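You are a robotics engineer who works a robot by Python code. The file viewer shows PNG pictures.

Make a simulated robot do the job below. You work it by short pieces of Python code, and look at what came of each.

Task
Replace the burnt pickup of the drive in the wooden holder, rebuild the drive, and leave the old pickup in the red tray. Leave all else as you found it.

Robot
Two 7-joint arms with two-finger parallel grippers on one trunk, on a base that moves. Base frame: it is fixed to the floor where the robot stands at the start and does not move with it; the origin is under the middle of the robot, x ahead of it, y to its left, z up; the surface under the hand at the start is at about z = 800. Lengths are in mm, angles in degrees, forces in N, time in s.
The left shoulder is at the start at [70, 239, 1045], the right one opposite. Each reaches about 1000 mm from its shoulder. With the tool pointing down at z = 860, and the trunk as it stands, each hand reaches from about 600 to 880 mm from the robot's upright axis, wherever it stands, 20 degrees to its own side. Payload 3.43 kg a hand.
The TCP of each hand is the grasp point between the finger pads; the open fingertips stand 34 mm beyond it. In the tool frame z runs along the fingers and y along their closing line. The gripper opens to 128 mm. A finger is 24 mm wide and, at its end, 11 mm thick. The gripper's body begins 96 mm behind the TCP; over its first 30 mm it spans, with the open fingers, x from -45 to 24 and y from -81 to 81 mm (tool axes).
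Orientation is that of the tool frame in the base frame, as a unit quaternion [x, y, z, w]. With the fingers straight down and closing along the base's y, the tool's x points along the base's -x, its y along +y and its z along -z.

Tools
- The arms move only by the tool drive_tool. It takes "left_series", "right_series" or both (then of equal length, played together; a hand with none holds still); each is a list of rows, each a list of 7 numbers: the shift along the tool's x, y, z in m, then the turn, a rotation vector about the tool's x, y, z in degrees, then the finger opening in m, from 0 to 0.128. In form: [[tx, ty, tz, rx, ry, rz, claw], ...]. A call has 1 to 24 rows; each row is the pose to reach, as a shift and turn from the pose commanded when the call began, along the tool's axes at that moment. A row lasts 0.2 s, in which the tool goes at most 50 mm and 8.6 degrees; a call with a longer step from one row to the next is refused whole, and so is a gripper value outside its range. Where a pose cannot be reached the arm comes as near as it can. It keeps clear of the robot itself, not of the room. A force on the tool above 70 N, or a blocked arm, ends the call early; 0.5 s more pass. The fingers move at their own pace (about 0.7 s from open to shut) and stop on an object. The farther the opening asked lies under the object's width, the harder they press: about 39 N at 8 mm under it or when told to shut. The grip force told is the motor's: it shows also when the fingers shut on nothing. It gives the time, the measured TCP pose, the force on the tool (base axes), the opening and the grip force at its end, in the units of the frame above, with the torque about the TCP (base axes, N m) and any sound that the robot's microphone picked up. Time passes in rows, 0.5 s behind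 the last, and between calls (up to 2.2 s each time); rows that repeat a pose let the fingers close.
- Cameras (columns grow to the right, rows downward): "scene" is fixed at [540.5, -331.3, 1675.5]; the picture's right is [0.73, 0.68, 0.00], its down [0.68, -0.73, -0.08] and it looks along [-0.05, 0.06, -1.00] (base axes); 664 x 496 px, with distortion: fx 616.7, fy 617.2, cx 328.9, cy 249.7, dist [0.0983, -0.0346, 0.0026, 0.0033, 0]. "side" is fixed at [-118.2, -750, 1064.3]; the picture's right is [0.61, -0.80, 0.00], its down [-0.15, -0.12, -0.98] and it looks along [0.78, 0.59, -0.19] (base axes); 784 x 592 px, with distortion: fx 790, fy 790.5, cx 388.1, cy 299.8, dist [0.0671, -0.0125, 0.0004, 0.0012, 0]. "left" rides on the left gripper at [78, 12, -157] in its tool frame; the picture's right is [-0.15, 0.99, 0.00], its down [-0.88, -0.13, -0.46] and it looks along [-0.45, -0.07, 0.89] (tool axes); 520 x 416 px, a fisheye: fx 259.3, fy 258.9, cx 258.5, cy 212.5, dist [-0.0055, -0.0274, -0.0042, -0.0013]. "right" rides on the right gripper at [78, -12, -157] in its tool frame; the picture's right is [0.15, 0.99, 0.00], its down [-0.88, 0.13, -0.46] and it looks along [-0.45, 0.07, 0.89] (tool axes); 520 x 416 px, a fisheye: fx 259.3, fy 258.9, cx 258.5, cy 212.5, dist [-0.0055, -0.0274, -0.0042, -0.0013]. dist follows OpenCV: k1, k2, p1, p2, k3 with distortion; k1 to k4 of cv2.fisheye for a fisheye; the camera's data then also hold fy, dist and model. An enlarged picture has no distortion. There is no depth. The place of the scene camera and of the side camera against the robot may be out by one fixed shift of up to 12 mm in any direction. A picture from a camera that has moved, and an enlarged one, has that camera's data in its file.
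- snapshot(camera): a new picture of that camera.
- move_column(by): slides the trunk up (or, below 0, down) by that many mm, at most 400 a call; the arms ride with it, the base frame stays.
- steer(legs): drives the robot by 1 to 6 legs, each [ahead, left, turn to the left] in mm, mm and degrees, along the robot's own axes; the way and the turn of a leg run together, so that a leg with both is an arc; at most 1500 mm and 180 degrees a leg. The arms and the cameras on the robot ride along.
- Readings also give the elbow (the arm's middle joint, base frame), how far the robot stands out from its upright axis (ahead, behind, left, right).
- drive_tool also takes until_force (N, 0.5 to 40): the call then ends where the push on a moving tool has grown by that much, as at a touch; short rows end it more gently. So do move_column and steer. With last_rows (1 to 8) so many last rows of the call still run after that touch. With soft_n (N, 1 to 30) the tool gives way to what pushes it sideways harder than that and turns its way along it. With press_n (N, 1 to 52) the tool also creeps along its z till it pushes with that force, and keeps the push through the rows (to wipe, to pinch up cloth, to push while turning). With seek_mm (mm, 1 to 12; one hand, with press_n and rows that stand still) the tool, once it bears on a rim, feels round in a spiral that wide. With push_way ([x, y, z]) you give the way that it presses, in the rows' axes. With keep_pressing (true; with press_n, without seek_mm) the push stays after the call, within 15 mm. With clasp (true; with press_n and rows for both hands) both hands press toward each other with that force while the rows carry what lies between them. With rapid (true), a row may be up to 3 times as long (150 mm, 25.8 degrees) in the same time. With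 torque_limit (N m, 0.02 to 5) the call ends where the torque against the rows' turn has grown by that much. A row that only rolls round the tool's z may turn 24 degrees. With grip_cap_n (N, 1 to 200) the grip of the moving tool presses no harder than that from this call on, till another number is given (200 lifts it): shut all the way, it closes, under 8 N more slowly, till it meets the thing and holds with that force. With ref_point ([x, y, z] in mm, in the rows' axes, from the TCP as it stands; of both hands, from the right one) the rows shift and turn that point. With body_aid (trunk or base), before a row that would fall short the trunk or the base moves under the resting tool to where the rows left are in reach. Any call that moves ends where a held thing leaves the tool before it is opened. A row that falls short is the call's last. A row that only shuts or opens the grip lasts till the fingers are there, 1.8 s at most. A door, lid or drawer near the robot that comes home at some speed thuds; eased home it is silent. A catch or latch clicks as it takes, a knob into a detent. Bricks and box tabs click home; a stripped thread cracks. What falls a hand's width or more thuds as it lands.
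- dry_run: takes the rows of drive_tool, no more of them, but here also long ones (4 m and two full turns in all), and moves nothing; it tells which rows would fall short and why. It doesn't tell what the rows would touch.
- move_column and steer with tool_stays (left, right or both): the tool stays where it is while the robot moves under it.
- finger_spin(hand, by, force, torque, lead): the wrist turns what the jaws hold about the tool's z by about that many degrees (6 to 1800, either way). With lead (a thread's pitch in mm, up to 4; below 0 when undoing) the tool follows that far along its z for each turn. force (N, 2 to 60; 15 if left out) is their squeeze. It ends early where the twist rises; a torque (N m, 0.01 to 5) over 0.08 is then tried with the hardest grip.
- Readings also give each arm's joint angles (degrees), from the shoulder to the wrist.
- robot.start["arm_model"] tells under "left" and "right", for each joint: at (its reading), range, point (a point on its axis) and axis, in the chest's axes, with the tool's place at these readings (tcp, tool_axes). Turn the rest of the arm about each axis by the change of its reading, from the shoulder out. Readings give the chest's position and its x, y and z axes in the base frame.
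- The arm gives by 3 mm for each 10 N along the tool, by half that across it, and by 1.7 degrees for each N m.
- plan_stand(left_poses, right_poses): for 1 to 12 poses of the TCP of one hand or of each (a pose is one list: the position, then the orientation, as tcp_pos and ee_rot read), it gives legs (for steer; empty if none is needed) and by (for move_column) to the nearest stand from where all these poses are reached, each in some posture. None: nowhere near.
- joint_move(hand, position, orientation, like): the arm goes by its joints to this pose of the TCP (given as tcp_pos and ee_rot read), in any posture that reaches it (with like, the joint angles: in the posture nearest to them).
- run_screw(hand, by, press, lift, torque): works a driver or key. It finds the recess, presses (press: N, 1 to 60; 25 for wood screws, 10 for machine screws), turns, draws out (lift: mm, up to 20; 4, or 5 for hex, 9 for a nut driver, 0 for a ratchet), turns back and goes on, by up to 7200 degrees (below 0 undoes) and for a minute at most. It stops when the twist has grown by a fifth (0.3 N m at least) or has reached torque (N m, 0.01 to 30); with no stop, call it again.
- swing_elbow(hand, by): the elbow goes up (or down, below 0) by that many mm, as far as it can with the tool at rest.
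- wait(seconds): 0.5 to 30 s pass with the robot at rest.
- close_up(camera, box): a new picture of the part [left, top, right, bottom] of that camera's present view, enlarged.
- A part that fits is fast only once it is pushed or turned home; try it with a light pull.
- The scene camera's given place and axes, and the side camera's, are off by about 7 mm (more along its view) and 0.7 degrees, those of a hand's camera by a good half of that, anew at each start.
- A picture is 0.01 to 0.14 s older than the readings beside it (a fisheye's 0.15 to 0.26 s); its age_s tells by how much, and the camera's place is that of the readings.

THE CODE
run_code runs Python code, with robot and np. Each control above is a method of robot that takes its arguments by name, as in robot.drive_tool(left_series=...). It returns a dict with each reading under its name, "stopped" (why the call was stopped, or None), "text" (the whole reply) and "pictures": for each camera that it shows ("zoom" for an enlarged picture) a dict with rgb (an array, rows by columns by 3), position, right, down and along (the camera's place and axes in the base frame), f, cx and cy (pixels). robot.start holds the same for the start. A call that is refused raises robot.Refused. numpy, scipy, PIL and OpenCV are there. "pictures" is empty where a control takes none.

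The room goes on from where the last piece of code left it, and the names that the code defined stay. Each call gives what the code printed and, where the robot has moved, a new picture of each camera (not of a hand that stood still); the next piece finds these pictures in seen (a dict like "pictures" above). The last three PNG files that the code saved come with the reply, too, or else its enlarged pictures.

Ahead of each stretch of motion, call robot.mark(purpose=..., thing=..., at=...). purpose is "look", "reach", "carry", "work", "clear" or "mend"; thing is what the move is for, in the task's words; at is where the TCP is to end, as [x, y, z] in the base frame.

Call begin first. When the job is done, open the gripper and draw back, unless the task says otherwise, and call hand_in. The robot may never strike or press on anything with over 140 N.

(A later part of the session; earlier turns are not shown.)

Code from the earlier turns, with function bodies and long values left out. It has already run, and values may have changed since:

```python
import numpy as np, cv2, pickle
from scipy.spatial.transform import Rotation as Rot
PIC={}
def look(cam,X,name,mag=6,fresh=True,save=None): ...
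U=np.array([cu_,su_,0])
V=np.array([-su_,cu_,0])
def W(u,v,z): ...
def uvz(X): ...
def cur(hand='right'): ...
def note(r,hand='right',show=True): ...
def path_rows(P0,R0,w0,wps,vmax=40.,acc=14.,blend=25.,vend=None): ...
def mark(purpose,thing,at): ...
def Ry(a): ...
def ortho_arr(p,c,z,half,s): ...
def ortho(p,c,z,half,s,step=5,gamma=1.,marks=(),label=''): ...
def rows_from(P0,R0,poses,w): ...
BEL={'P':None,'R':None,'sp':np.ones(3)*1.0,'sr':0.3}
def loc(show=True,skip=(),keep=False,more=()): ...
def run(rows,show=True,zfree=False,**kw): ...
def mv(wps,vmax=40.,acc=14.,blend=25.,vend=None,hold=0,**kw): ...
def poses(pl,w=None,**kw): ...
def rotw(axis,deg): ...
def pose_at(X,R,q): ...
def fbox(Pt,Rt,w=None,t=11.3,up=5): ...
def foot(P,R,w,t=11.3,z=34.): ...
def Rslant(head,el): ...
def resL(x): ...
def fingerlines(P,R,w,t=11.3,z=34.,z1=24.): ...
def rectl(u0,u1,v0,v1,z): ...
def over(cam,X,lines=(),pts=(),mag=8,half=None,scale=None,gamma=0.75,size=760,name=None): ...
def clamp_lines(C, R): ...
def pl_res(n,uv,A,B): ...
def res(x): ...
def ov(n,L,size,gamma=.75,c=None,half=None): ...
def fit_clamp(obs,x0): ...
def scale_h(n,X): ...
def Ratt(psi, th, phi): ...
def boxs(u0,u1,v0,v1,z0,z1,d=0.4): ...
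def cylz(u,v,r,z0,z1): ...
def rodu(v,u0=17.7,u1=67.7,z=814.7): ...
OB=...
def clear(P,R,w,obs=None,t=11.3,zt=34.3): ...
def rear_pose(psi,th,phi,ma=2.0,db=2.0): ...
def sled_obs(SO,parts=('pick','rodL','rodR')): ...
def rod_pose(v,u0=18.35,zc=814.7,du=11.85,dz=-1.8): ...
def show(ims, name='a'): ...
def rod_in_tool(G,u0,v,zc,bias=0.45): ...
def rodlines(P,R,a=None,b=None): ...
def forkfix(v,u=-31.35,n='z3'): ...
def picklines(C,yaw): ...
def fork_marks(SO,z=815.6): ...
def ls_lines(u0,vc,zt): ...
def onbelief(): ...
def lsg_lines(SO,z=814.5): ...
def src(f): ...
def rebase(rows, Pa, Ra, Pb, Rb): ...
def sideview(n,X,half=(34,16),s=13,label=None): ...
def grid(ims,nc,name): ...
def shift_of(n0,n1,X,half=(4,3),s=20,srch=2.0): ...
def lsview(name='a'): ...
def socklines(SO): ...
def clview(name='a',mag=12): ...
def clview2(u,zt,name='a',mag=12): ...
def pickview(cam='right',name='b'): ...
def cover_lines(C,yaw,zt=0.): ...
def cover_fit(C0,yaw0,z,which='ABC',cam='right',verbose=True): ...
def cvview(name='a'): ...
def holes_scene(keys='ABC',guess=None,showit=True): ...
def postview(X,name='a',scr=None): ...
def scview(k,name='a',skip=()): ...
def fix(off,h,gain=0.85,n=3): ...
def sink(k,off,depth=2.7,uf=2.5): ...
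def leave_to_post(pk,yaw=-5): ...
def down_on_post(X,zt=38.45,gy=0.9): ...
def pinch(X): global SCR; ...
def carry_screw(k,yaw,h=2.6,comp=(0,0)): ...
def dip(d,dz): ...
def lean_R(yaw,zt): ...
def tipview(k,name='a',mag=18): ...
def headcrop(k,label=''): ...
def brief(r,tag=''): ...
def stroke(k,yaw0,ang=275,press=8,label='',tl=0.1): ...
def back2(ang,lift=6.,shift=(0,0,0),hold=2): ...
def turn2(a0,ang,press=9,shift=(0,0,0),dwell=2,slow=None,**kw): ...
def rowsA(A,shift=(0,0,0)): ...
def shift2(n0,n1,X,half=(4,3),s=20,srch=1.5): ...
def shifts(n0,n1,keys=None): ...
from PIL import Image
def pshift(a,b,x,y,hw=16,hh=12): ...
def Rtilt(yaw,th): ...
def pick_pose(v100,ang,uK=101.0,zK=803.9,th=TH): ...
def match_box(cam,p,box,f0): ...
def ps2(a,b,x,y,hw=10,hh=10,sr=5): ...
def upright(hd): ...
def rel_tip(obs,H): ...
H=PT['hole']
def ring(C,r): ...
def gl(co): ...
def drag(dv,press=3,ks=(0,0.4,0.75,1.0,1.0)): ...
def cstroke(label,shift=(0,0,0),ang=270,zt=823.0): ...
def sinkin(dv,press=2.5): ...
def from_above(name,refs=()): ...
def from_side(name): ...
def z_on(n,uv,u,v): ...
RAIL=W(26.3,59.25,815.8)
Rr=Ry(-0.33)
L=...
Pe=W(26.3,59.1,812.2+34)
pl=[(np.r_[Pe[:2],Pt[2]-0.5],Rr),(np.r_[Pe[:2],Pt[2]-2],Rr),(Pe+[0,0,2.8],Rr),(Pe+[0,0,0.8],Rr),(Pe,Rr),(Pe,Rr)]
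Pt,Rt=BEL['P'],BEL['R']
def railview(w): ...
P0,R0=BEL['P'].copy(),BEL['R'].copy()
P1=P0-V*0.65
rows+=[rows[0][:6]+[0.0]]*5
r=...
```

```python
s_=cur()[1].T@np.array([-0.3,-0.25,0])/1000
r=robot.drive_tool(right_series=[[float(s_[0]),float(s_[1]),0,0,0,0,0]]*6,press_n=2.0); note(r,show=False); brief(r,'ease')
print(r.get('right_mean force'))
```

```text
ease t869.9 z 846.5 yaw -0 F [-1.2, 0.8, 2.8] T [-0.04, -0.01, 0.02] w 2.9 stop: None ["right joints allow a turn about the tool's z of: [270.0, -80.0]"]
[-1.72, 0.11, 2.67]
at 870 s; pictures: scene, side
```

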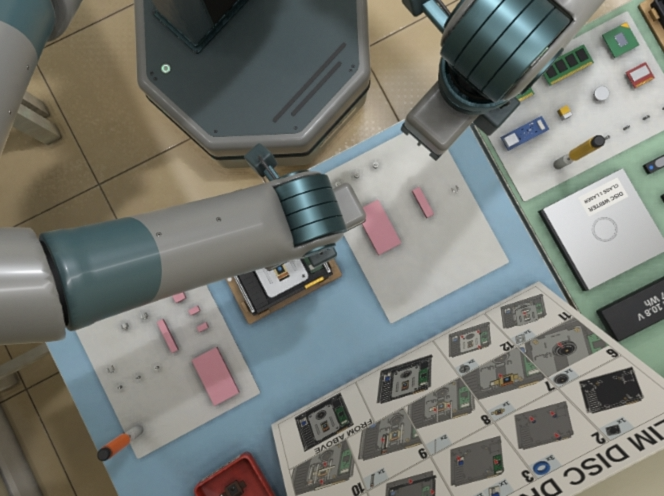

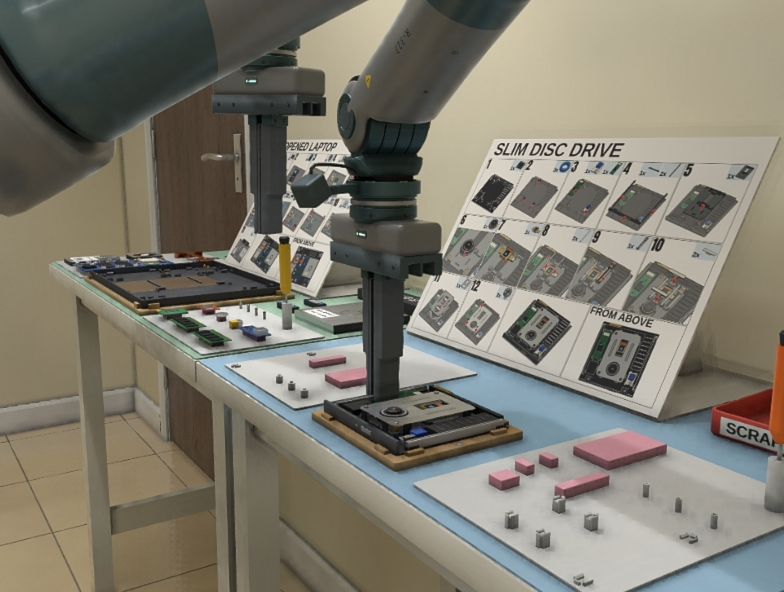

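```python
mark('clear','side rail of the drive',cur()[0]+[0,0,24])
rows=[[0,0,0,0,0,0,0.012]]*3+[[0,0,-z/1000,0,0,0,0.012] for z in (2,6,13,20,24)]
r=robot.drive_tool(right_series=rows); note(r,show=False); brief(r,'open')
print(robot.start['right_tcp_pos'],robot.start['right_ee_rot'],robot.start['right_grip_width'],robot.start['left_tcp_pos'],robot.start['left_grip_width'])
from_side('n8')
```

```text
open t872.2 z 869.1 yaw -0 F [-0.1, 0.1, 0.6] T [0.0, -0.01, 0.0] w 12.3 stop: None ["right joints allow a turn about the tool's z of: [280.0, -70.0]"]
[308.4, -470.9, 947.3] [-0.001, 1.0, 0.001, -0.002] 128.0 [514.6, -95.0, 997.0] 128.0
H pin         0.02 -0.04 (0.98)
B led         0.18  0.18 (0.98)
B railclip    0.12  0.21 (0.95)
B gold        0.08  0.18 (0.98)
B block       0.14  0.18 (0.89)
B wallL       0.08  0.16 (0.96)
railR         0.14  0.21 (0.99)
railL         0.12  0.12 (0.99)
pcb           0.16  0.16 (0.98)
solenoid      0.31  0.31 (0.89)
railL a      -0.02  0.14 (0.97)
railL b      -0.76  0.02 (0.98)
railL c      -0.12  0.14 (0.97)
at 872 s; pictures: scene, right, side, 3616_zoom.png
```

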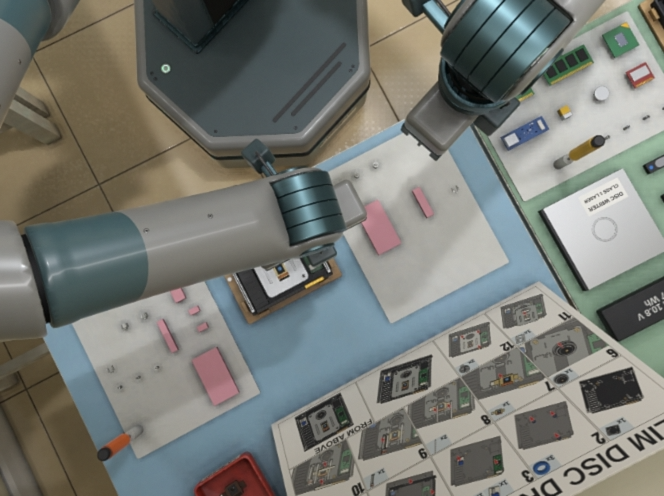

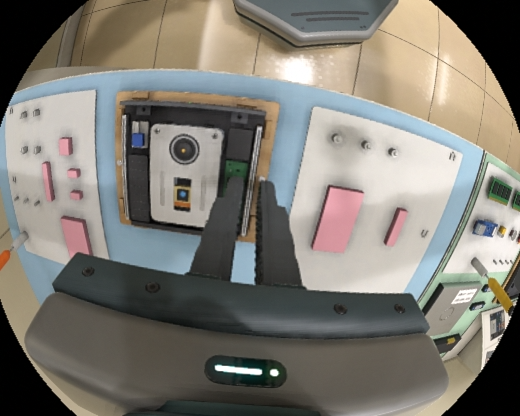

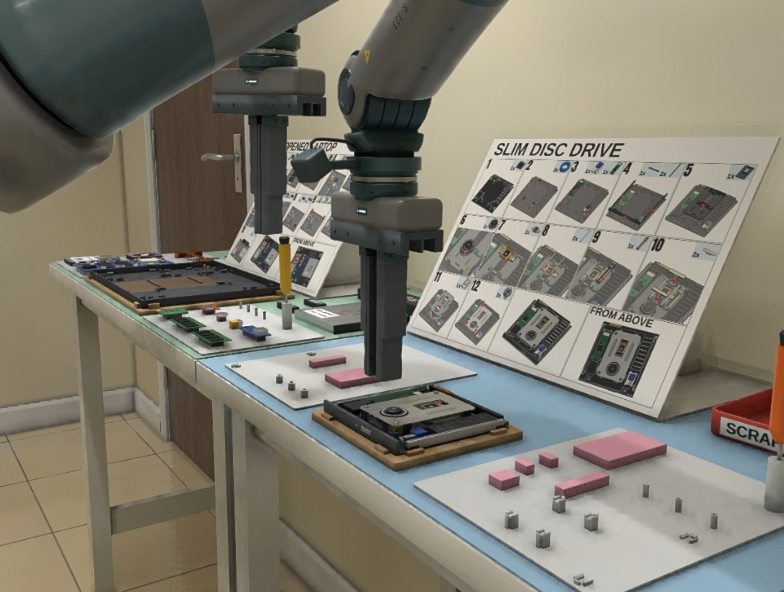

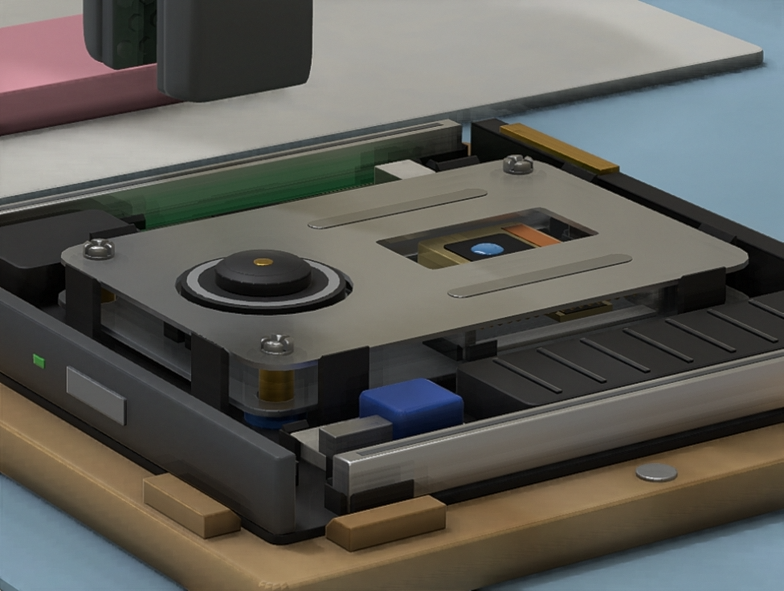

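```python
P0,R0=cur(); Pe=np.array([308.4,-470.9,950.]); Re=Rot.from_quat(robot.start['right_ee_rot']).as_matrix()
mark('clear','drive',Pe)
rows=path_rows(P0,R0,12,[(P0+(Pe-P0)*[0.15,0.15,0]+[0,0,62],Ry(4),40),(Pe,Re,128)],vmax=38,acc=11,blend=30)
n=len(rows); lrows=[[0,0,0,0,0,0,float(min(0.128,0.128*(i+1)/max(n-3,1)))] for i in range(n)]
r=robot.drive_tool(right_series=rows,left_series=lrows); note(r); print([l for l in r['text'].split('\n') if 'heard' in l or 'grip_width' in l])
from_above('n9',('n6',))
im=np.hstack([PIC['s0a']['rgb'],PIC['n9']['rgb']]); Image.fromarray(im).resize((int(im.shape[1]*1.45),int(im.shape[0]*1.45)),Image.LANCZOS).save('a.png')
s0=robot.start['pictures']; now=robot.snapshot(camera='scene')['pictures']['scene']['rgb']; nd=robot.snapshot(camera='side')['pictures']['side']['rgb']
Image.fromarray(np.hstack([s0['scene']['rgb'],now])).resize((1859,694),Image.LANCZOS).save('b.png')
look('scene',W(297,-188,805),'m4',6); look('side',H+[0,0,40],'m1',4)
show([ov('m4',[],800),ov('m1',[],800)],'c')
```

```text
t875.1 P [ 307.6 -470.   949.6] uvz [ -74.46 -168.83  949.6 ] rot(u,v,z) [-0.09 -0.13 20.13] w 125.9 gf 0.2 F [0.0, -0.3, 0.3] T [0.0, 0.02, 0.03] | stop: None ["left joints allow a turn about the tool's z of: [80.0, -300.0]", "right joints allow a turn about the tool's z of: [300.0, -40.0]"]
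['left_grip_width: 127.5', 'right_grip_width: 125.9']
H pinL       -0.46  0.09 (0.99)   -0.40 -0.39 (0.99)
H pinR        0.37  0.07 (0.99)   -0.40 -0.39 (0.99)
B knob        0.01  0.00 (0.99)   -0.01  0.01 (0.99)
B block       0.00  0.02 (0.99)    0.00 -0.01 (0.99)
B block2     -0.03  0.01 (0.98)   -0.01 -0.03 (0.99)
B gold1       0.01 -0.00 (1.00)    0.01  0.01 (1.00)
B gold2       0.01  0.01 (0.99)    0.00  0.02 (0.99)
B rib         0.00 -0.03 (0.97)   -0.02  0.02 (0.98)
B rib2       -0.00 -0.02 (0.97)   -0.00 -0.04 (0.96)
B ribc       -0.00  0.02 (0.98)    0.03  0.01 (0.97)
railL end    -0.10 -0.07 (0.99)   -0.02 -0.05 (0.99)
railL mid    -2.34 -0.03 (1.00)    1.37 -0.00 (1.00)
railL top    -0.41 -0.01 (1.00)   -1.75  0.07 (1.00)
railR        -0.18  0.02 (1.00)    0.88  0.01 (1.00)
railR2        2.04 -0.01 (1.00)    0.88  0.01 (1.00)
railR end    -0.01  0.02 (0.99)    0.22  0.01 (0.97)
pcb1         -0.02 -0.00 (1.00)    0.03  0.01 (0.99)
pcb2         -0.02  0.00 (1.00)    0.02  0.02 (1.00)
pcb3         -0.01  0.01 (1.00)   -0.01 -0.00 (0.99)
pcb con      -0.02  0.02 (1.00)    0.01  0.01 (0.99)
sol           0.01 -0.01 (0.99)    0.01  0.01 (0.99)
sol2          0.01  0.01 (0.99)   -0.01 -0.02 (0.99)
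sol plunger  -0.00 -0.01 (1.00)   -0.00 -0.01 (1.00)
spindle       0.07  0.09 (1.00)    0.08  0.21 (1.00)
cover1        0.07  0.03 (0.98)    0.09  0.04 (0.99)
cover2        0.17  0.08 (0.99)    0.15  0.09 (0.99)
scrA         -0.00  0.02 (0.96)    0.01  0.01 (0.97)
scrB         -0.03  0.02 (0.84)   -0.02  0.02 (0.83)
at 875 s; pictures: scene, right, left, side, a.png, b.png, c.png
```

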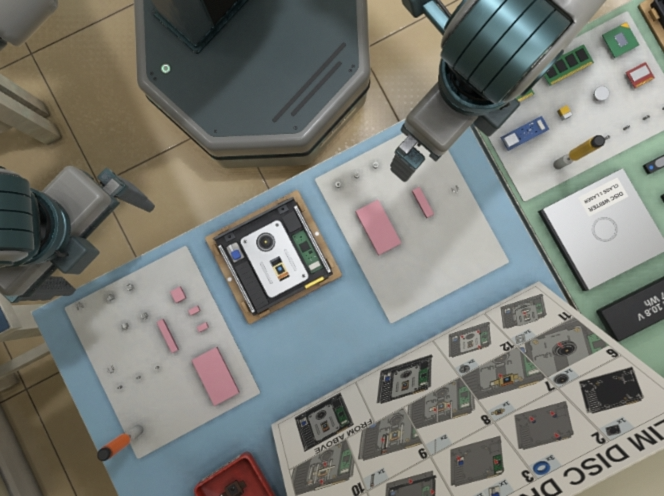

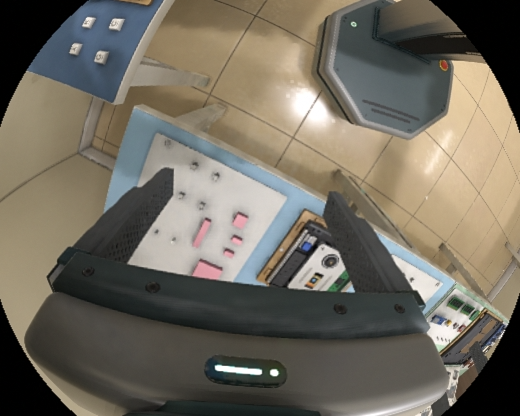

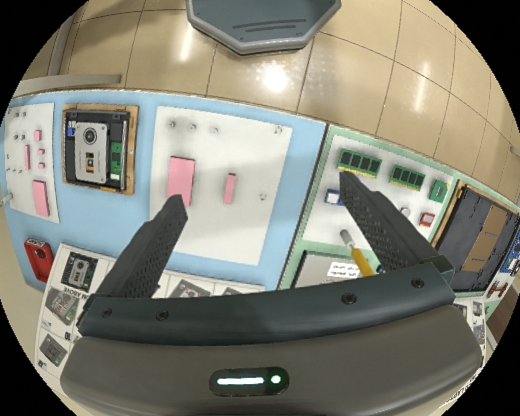

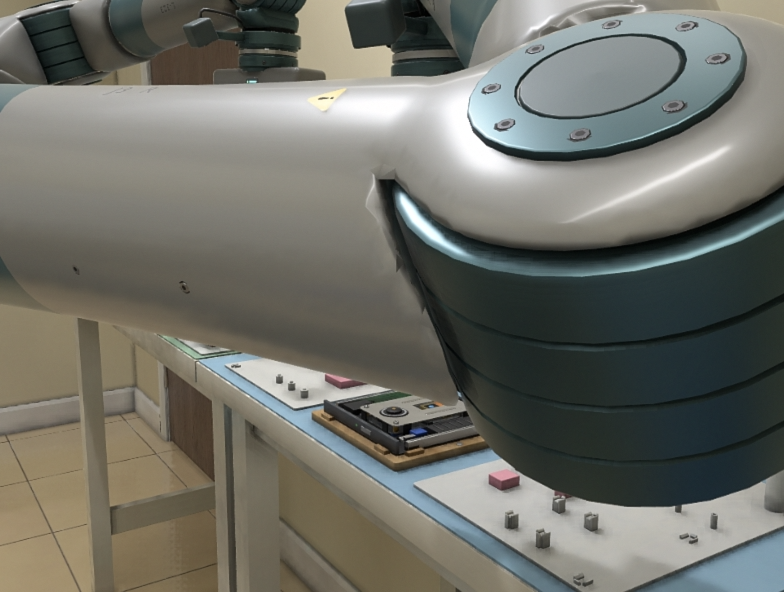

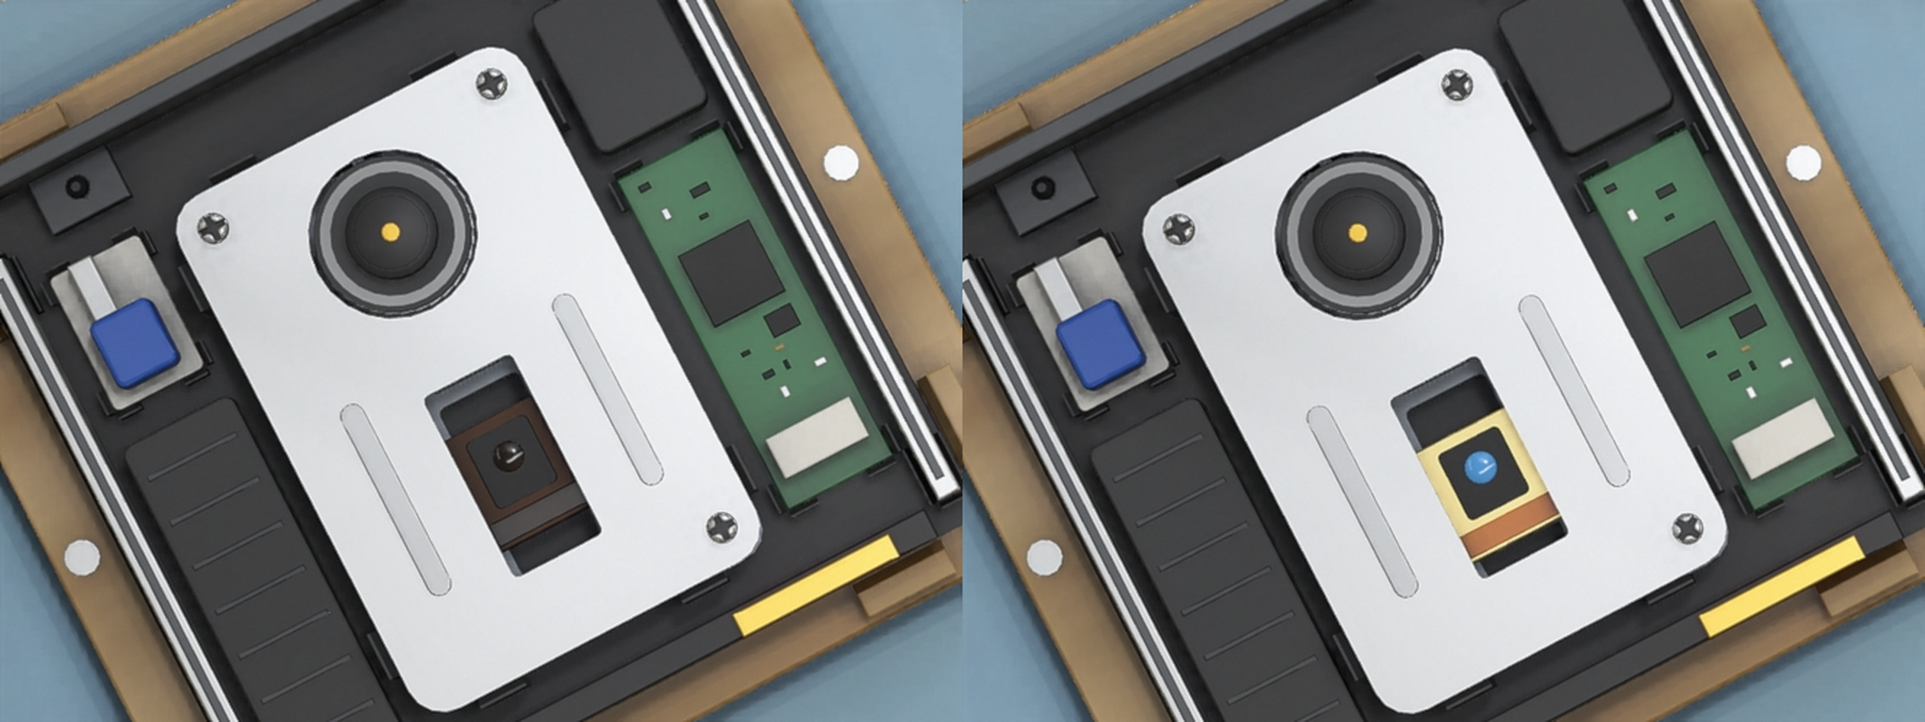

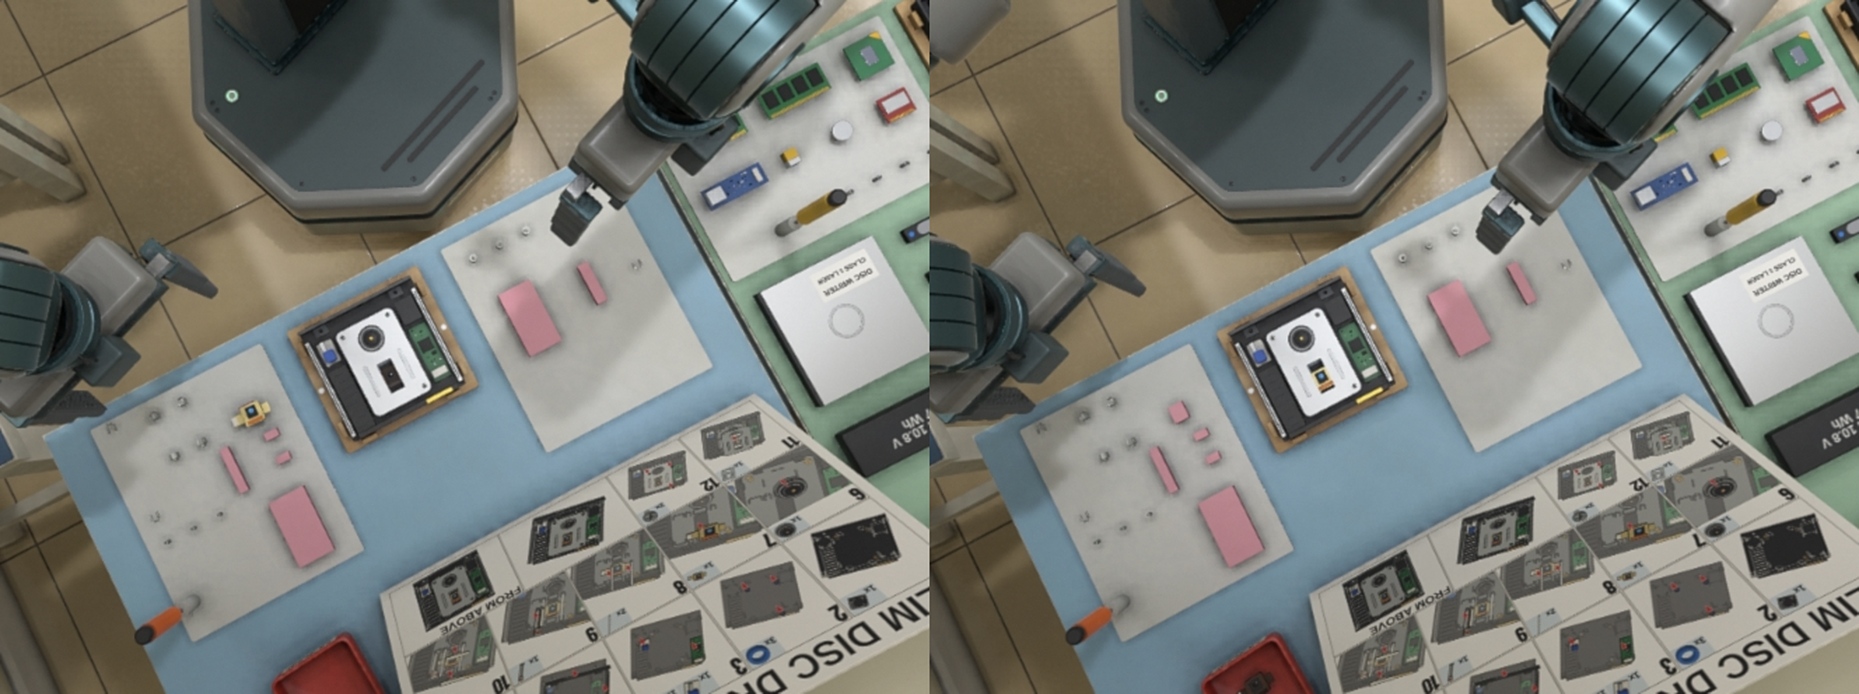

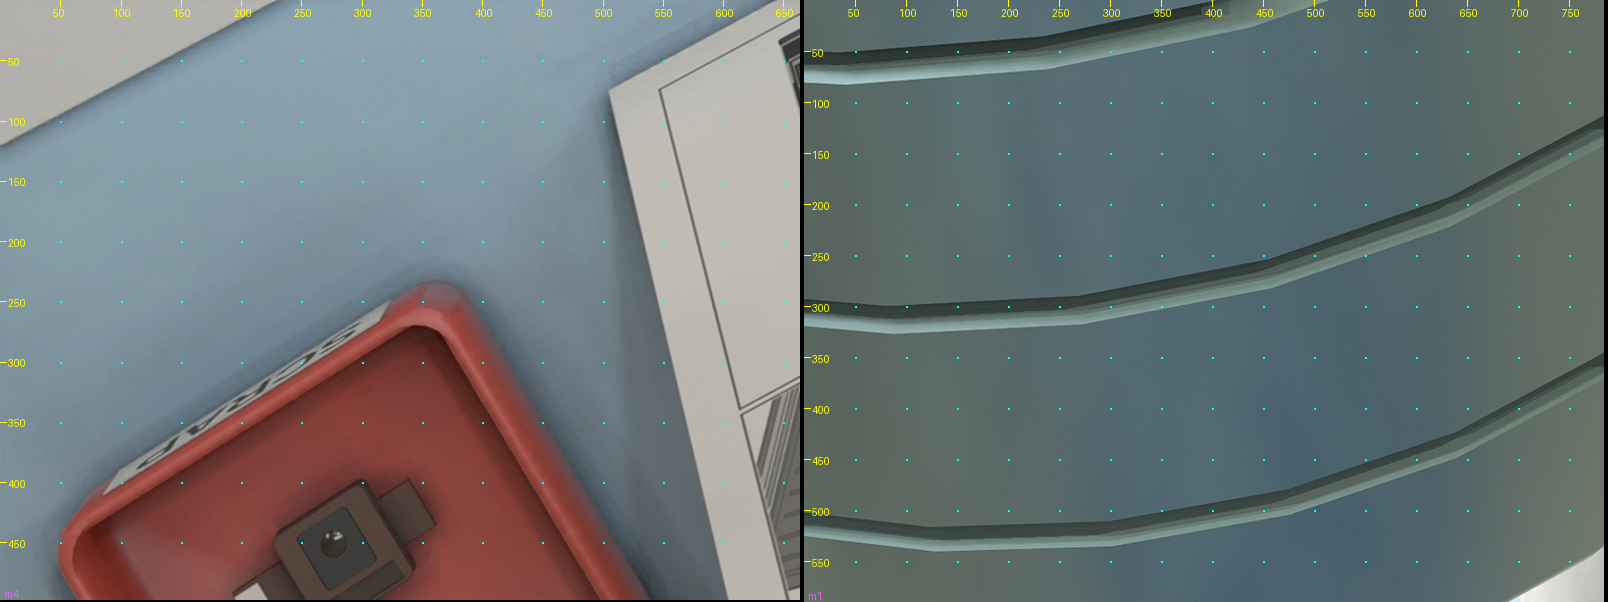

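```python
ims=[]
for n in ('sc2','cv','ov_scene','n5','n9'):
    if n in PIC: ims.append(ortho(PIC[n],(28,0),816.5,44,5.2,step=10,label=n))
grid(ims,3,'a')
X=W(20,-22,812.5)
ims=[sideview(n,X,(26,9),17,label=n) for n in ('d0a','pre','now2','n2','n7','n8')]
grid(ims,2,'b')
```

```text
at 875 s; pictures: a.png, b.png
```

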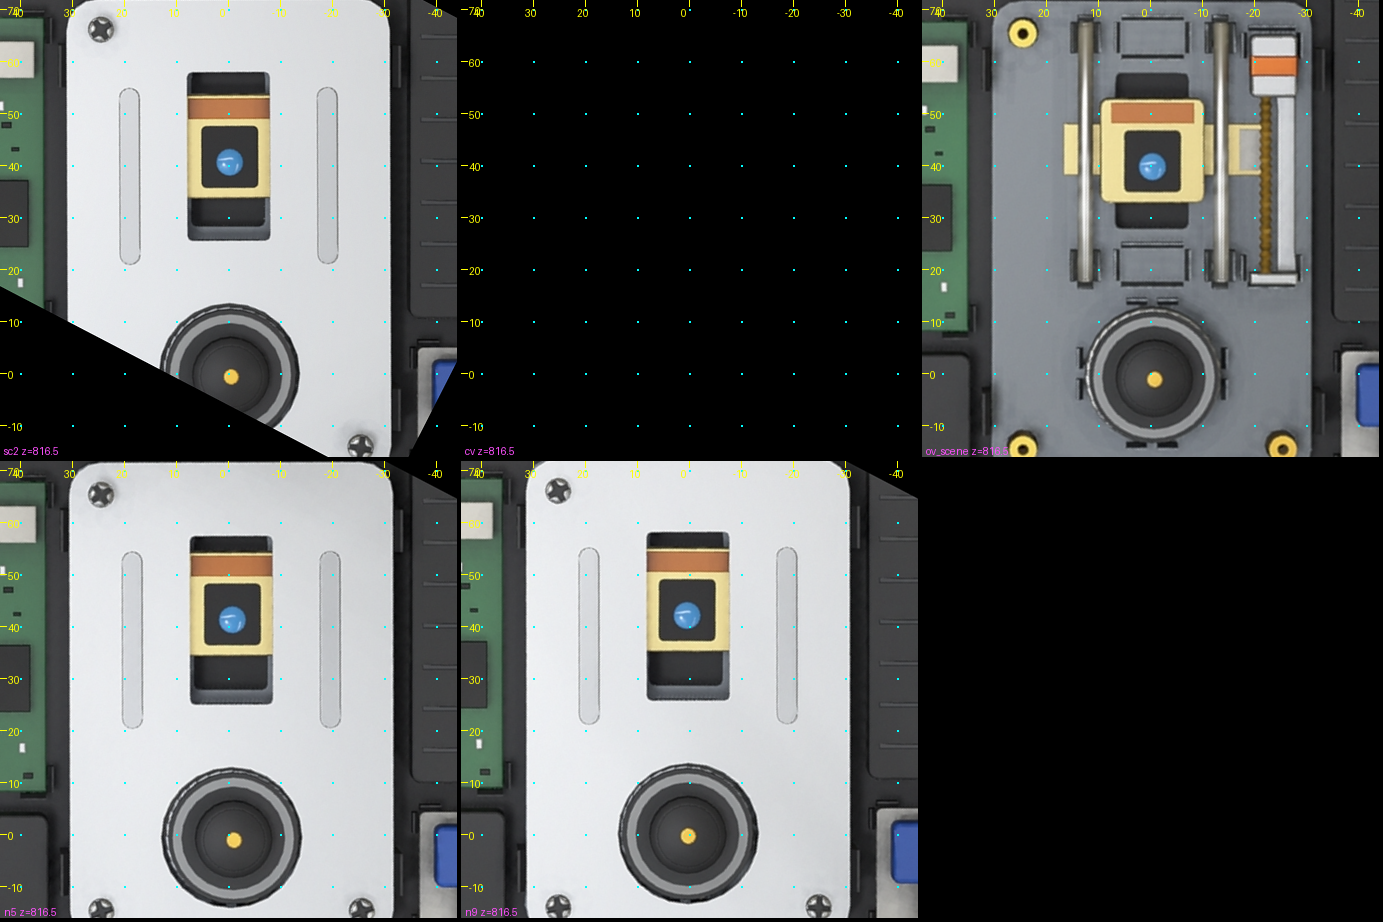

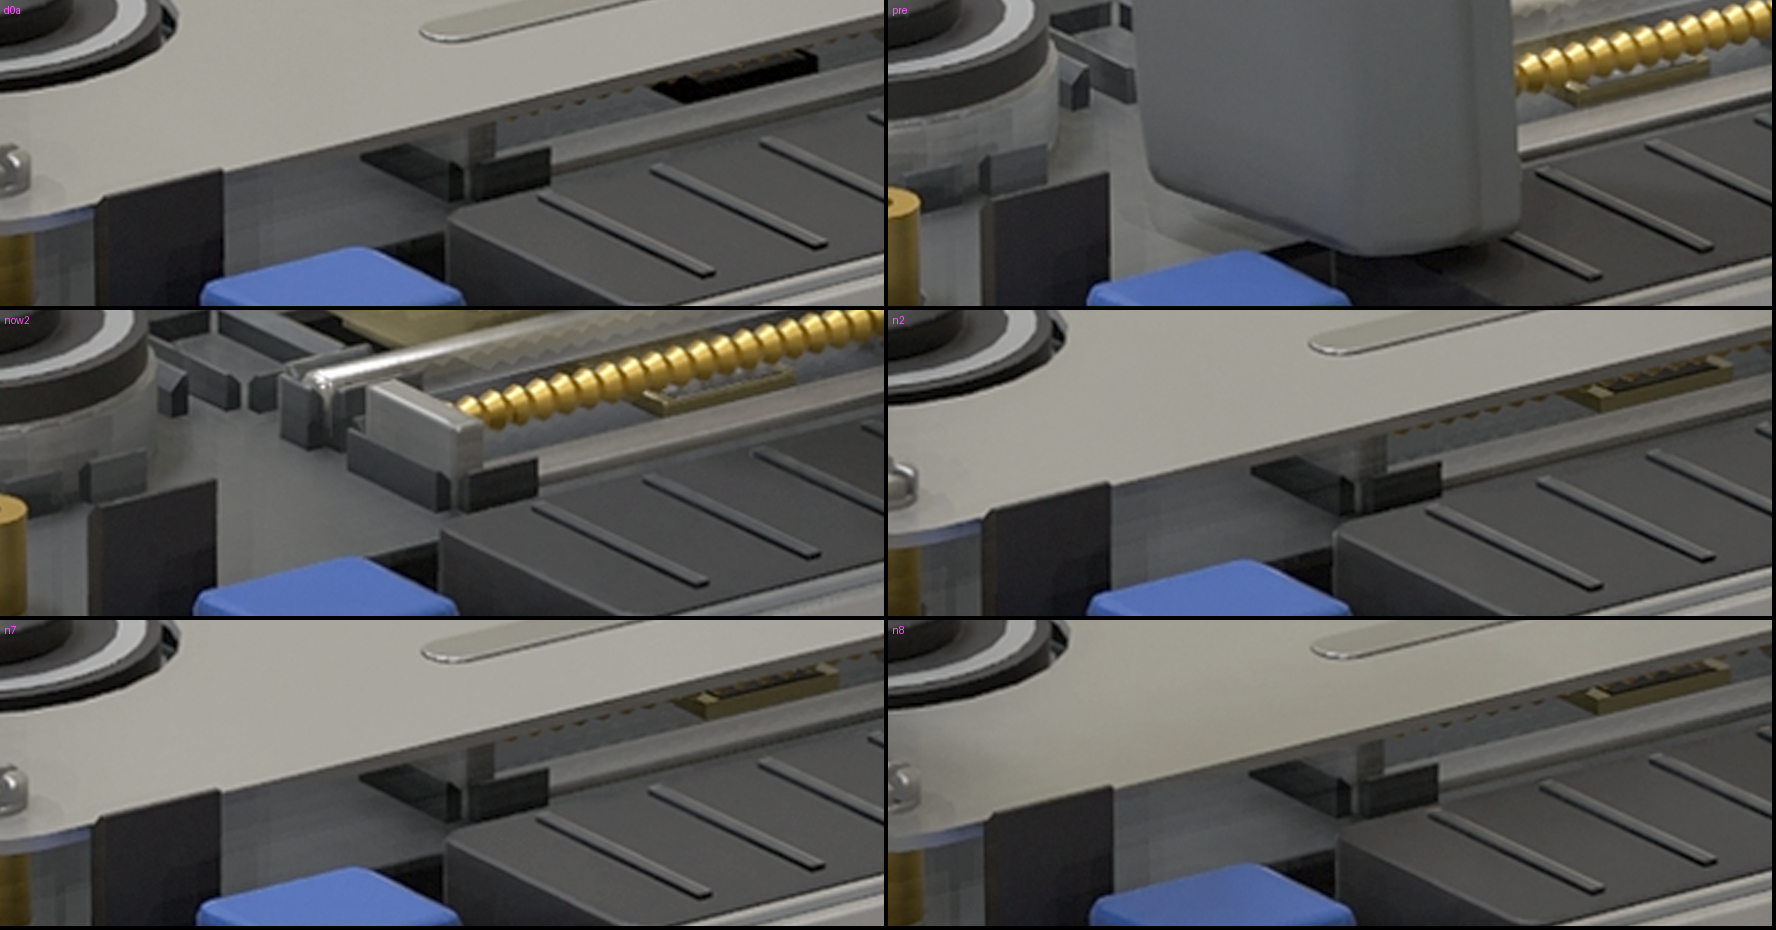

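```python
ims=[ortho(PIC[n],(42,0),816.8,19,12,step=5,label=n,gamma=0.7) for n in ('s0a','s43','sc2','n9')]
ims+=[ortho(PIC[n],(0,0),822.2,19,12,step=5,label=n,gamma=0.7) for n in ('s0a','s43','sc2','n9')]
grid(ims,4,'a')
def prof(n,c,z,hu,hv,s=20):
    A=ortho_arr(PIC[n],c,z,max(hu,hv),s); A=np.asarray(A,np.float32); return A
for n in ('s0a','s43','ov_scene','sc2','n5','n6','n9'):
    A=np.asarray(ortho_arr(PIC[n],(0,0),822.2,4,20),np.float32); m=np.clip(A[...,0]-A[...,2]-60,0,None); yy,xx=np.mgrid[:m.shape[0],:m.shape[1]]
    su=4-((m*yy).sum()/m.sum()+0.5)/20; sv=4-((m*xx).sum()/m.sum()+0.5)/20
    A=np.asarray(ortho_arr(PIC[n],(42,0),816.8,16,20),np.float32)
    col=A[:,int((16-4.3)*20):int((16-3.3)*20)].mean(1)/2+A[:,int((16+3.3)*20):int((16+4.3)*20)].mean(1)/2
    rb=col[:,0]-col[:,2]; g=np.gradient(cv2.GaussianBlur(rb.reshape(-1,1),(0,0),3).ravel()); uu=58-(np.arange(len(g))+0.5)/20
    w1=(uu>45)&(uu<50); w2=(uu>34.5)&(uu<39)
    e1=uu[w1][np.argmin(g[w1])]; e2=uu[w2][np.argmax(g[w2])]
    print(n,'spindle %.2f %.2f'%(su,sv),'actuator edges %.2f %.2f'%(e1,e2),'centre rel. spindle %.2f'%((e1+e2)/2-su))
```

```text
Traceback (most recent call last):
  File "code349", line 8, in <module>
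    A=np.asarray(ortho_arr(PIC[n],(0,0),822.2,4,20),np.float32); m=np.clip(A[...,0]-A[...,2]-60,0,None); yy,xx=np.mgrid[:m.shape[0],:m.shape[1]]
ValueError: setting an array element with a sequence. The requested array has an inhomogeneous shape after 1 dimensions. The detected shape was (3,) + inhomogeneous part.
at 875 s; pictures: a.png
```

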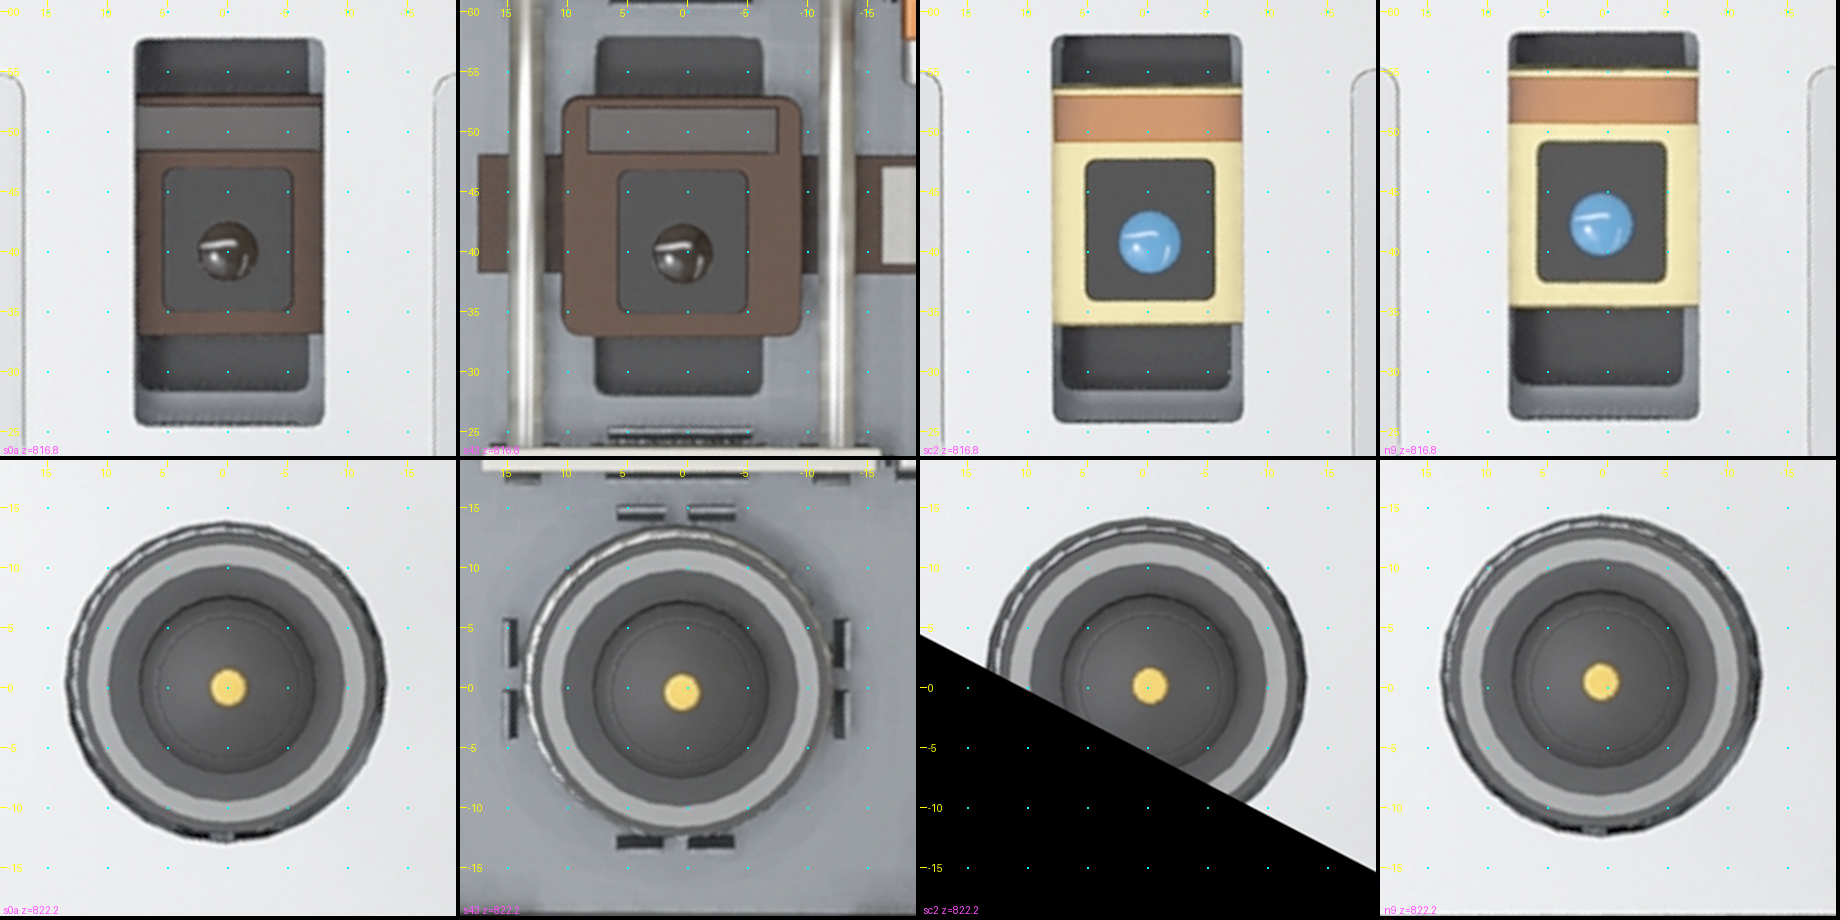

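```python
print(np.round(np.array(OB['pick']).min(0),1),np.round(np.array(OB['pick']).max(0),1))
P0,R0=cur(); BEL.update(P=P0.copy(),R=R0.copy(),sp=np.array([1.5,1.5,1.5]),sr=0.4); loc()
WF=33.; Rn_=Rtilt(0,20); QK=np.array([-12,-(WF/2+5.65),34.])
def kpose(u,v,z): return W(u,v,z)-Rn_@QK
Pe=kpose(51.5,0.3,823.0); print(uvz(Pe))
P0=BEL['P'].copy()
wps=[(Pe+[0,0,40]+(P0-Pe)*[0.12,0.12,0],Rtilt(2,18),WF),(Pe,Rn_,WF)]
rows=path_rows(P0,BEL['R'],126,wps,vmax=36,acc=10,blend=25); t_=robot.dry_run(right_series=rows)['text']; print(len(rows),t_)
if 'every row' in t_:
    mark('mend','new pickup',kpose(51.5,0.3,816.6))
    r=mv(wps,vmax=36,acc=10,blend=25,hold=3)
    loc()
    def kview():
        Pt,Rt=BEL['P'],BEL['R']; print('K',uvz(Pt+Rt@QK))
        L=fingerlines(Pt,Rt,WF)+[[W(26.1,8.2,818.5),W(58.3,8.2,818.5),W(58.3,-7.6,818.5),W(26.1,-7.6,818.5),W(26.1,8.2,818.5)],[W(35.4,7,816.8),W(55.3,7,816.8),W(55.3,-7,816.8),W(35.4,-7,816.8),W(35.4,7,816.8)]]
        look('side',W(42,0,819),'sv1',12); look('right',W(42,0,819),'sv2',8)
        show([ov('sv1',L,1050),ov('sv2',L,780)],'a')
    kview()
```

```text
[ 33.   -9.7 812. ] [ 53.   10.3 816.3]
  located [ -75.49 -167.89  949.15] lean(u,v) [0. 0.] yaw 19.97 delta [ 0.53 -0.07 -0.27 -0.13 -0.08  0.28] pinR:0.16 spin:0.64 p1:0.09 f2:0.07 f3:0.09 f1:0.08
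  vs belief [-1.04  0.94 -0.45] [ 0.07  0.14 -0.16]
[ 51.85  22.45 859.05]
11 every row is in reach
t878.5 P [ 491.  -334.6  858.3] uvz [ 51.14  21.42 858.3 ] rot(u,v,z) [-0.21 20.33  0.23] w 40.7 gf 0.1 F [1.2, -1.9, 0.0] T [0.03, -0.01, -0.01] | stop: None ["right joints allow a turn about the tool's z of: [310.0, -50.0]"]
  located [ 51.61  21.81 857.84] lean(u,v) [-19.85  -0.16] yaw 0.16 delta [ 0.77  0.22 -1.49 -0.03 -0.19  0.03] pinR:1.83 w1:1.13 pinL:0.61 spin:1.92 p1:3.82 p2:4.22 f5:0.57 f2:2.61 f1:2.51
  vs belief [-0.24 -0.64 -1.21] [-0.11  0.27  0.16]
K [ 51.15  -0.41 821.83]
at 879 s; pictures: scene, right, side, a.png
```

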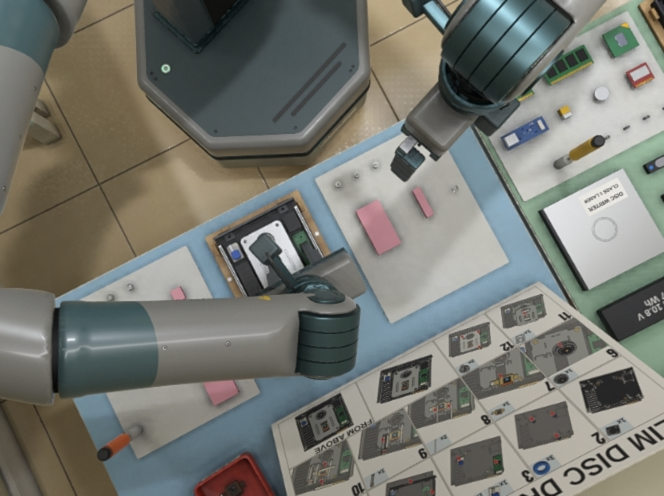

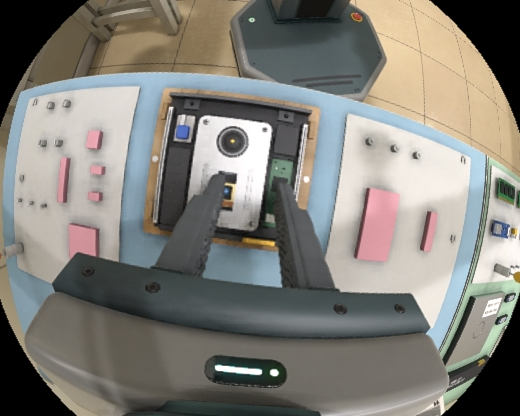

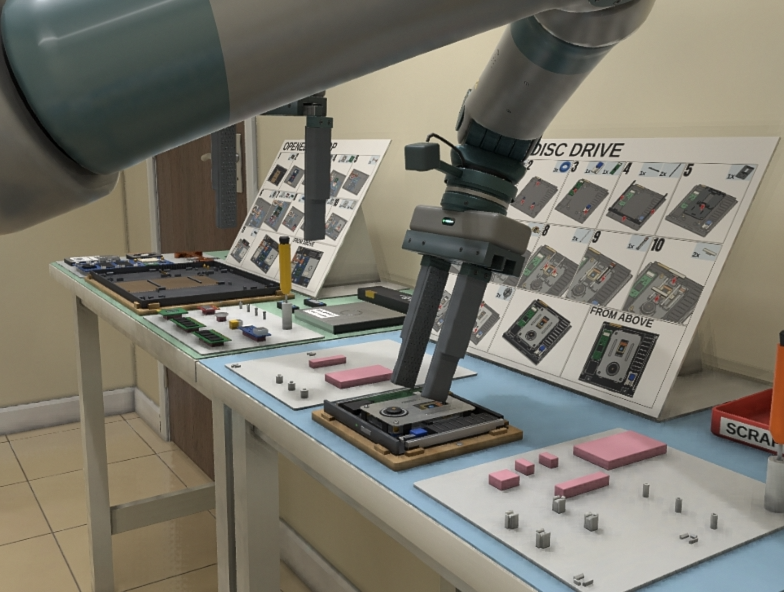

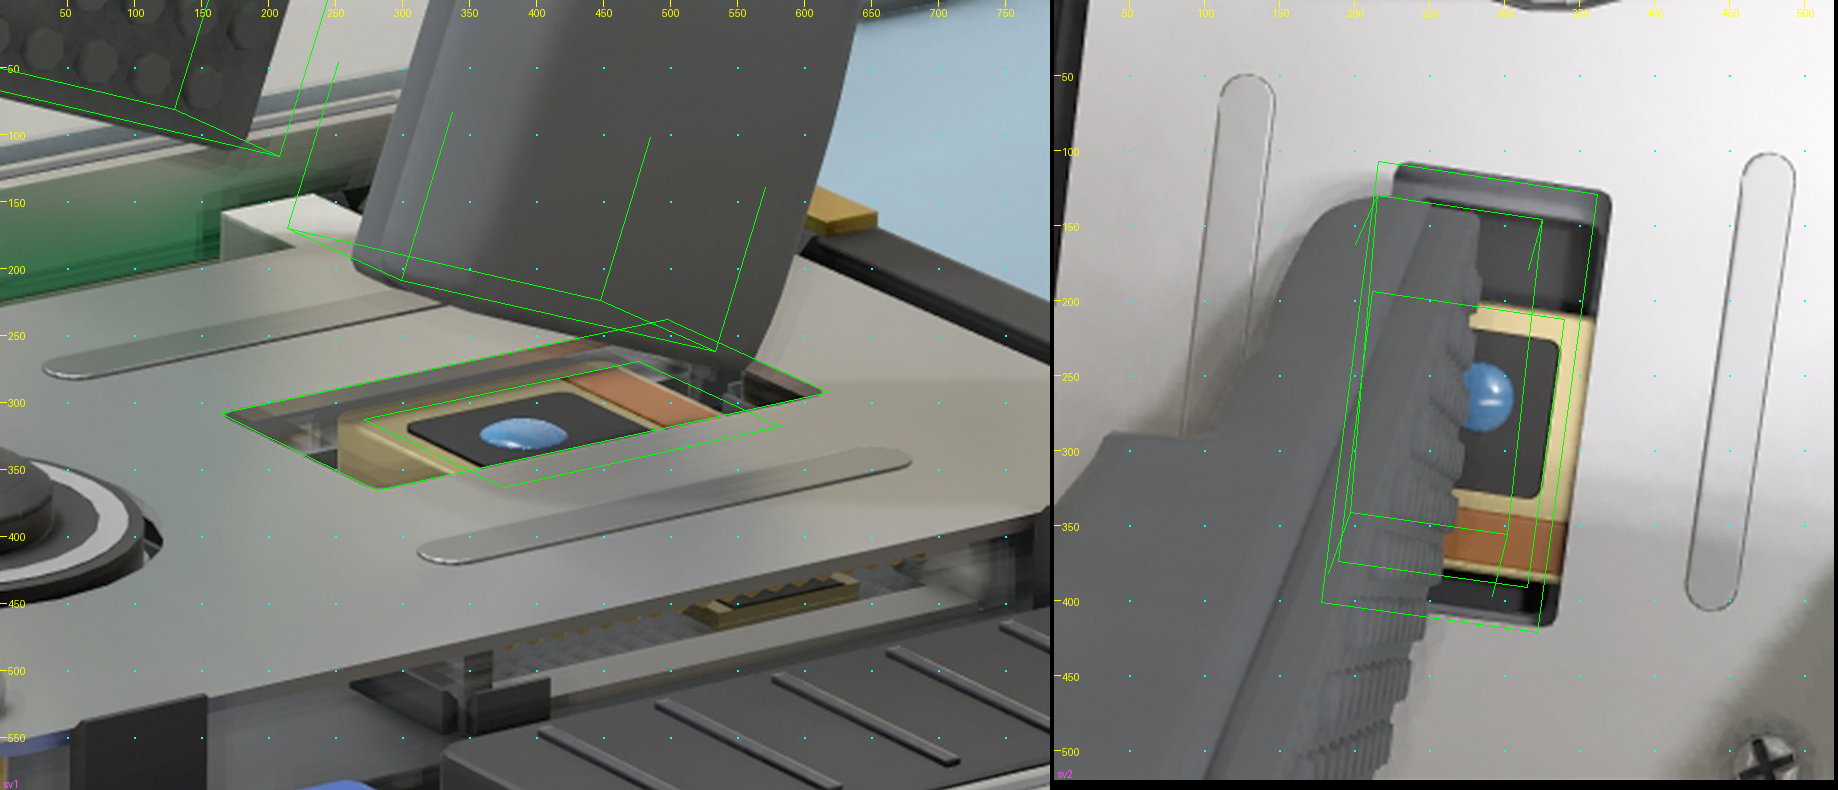

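```python
r=robot.wait(seconds=0.5); note(r)
BEL.update(P=Pe.copy(),R=Rn_.copy(),sp=np.array([1.5,1.5,1.5]),sr=0.6); loc()
WF=r['right_grip_width']; QK=np.array([-12,-(WF/2+5.65),34.]); kview()
```

```text
t879.1 P [ 492.3 -335.1  859.2] uvz [ 52.53  21.4  859.2 ] rot(u,v,z) [-0.12 20.46  0.23] w 32.9 gf 0.1 F [0.1, -0.2, 0.5] T [-0.02, 0.01, -0.03] | stop: None []
  located [ 52.4   21.08 858.07] lean(u,v) [-19.98  -0.24] yaw 0.23 delta [ 0.8  -1.   -0.79  0.14 -0.16 -0.08] pinR:0.08 w1:0.28 pinL:0.09 spin:0.85 p1:0.03 p2:0.08 f5:0.03 f2:0.24 f3:0.19 f1:0.11
  vs belief [ 0.54 -1.37 -0.98] [-0.17  0.41  0.23]
K [ 51.88  -1.13 822.09]
at 879 s; pictures: scene, side, a.png
```

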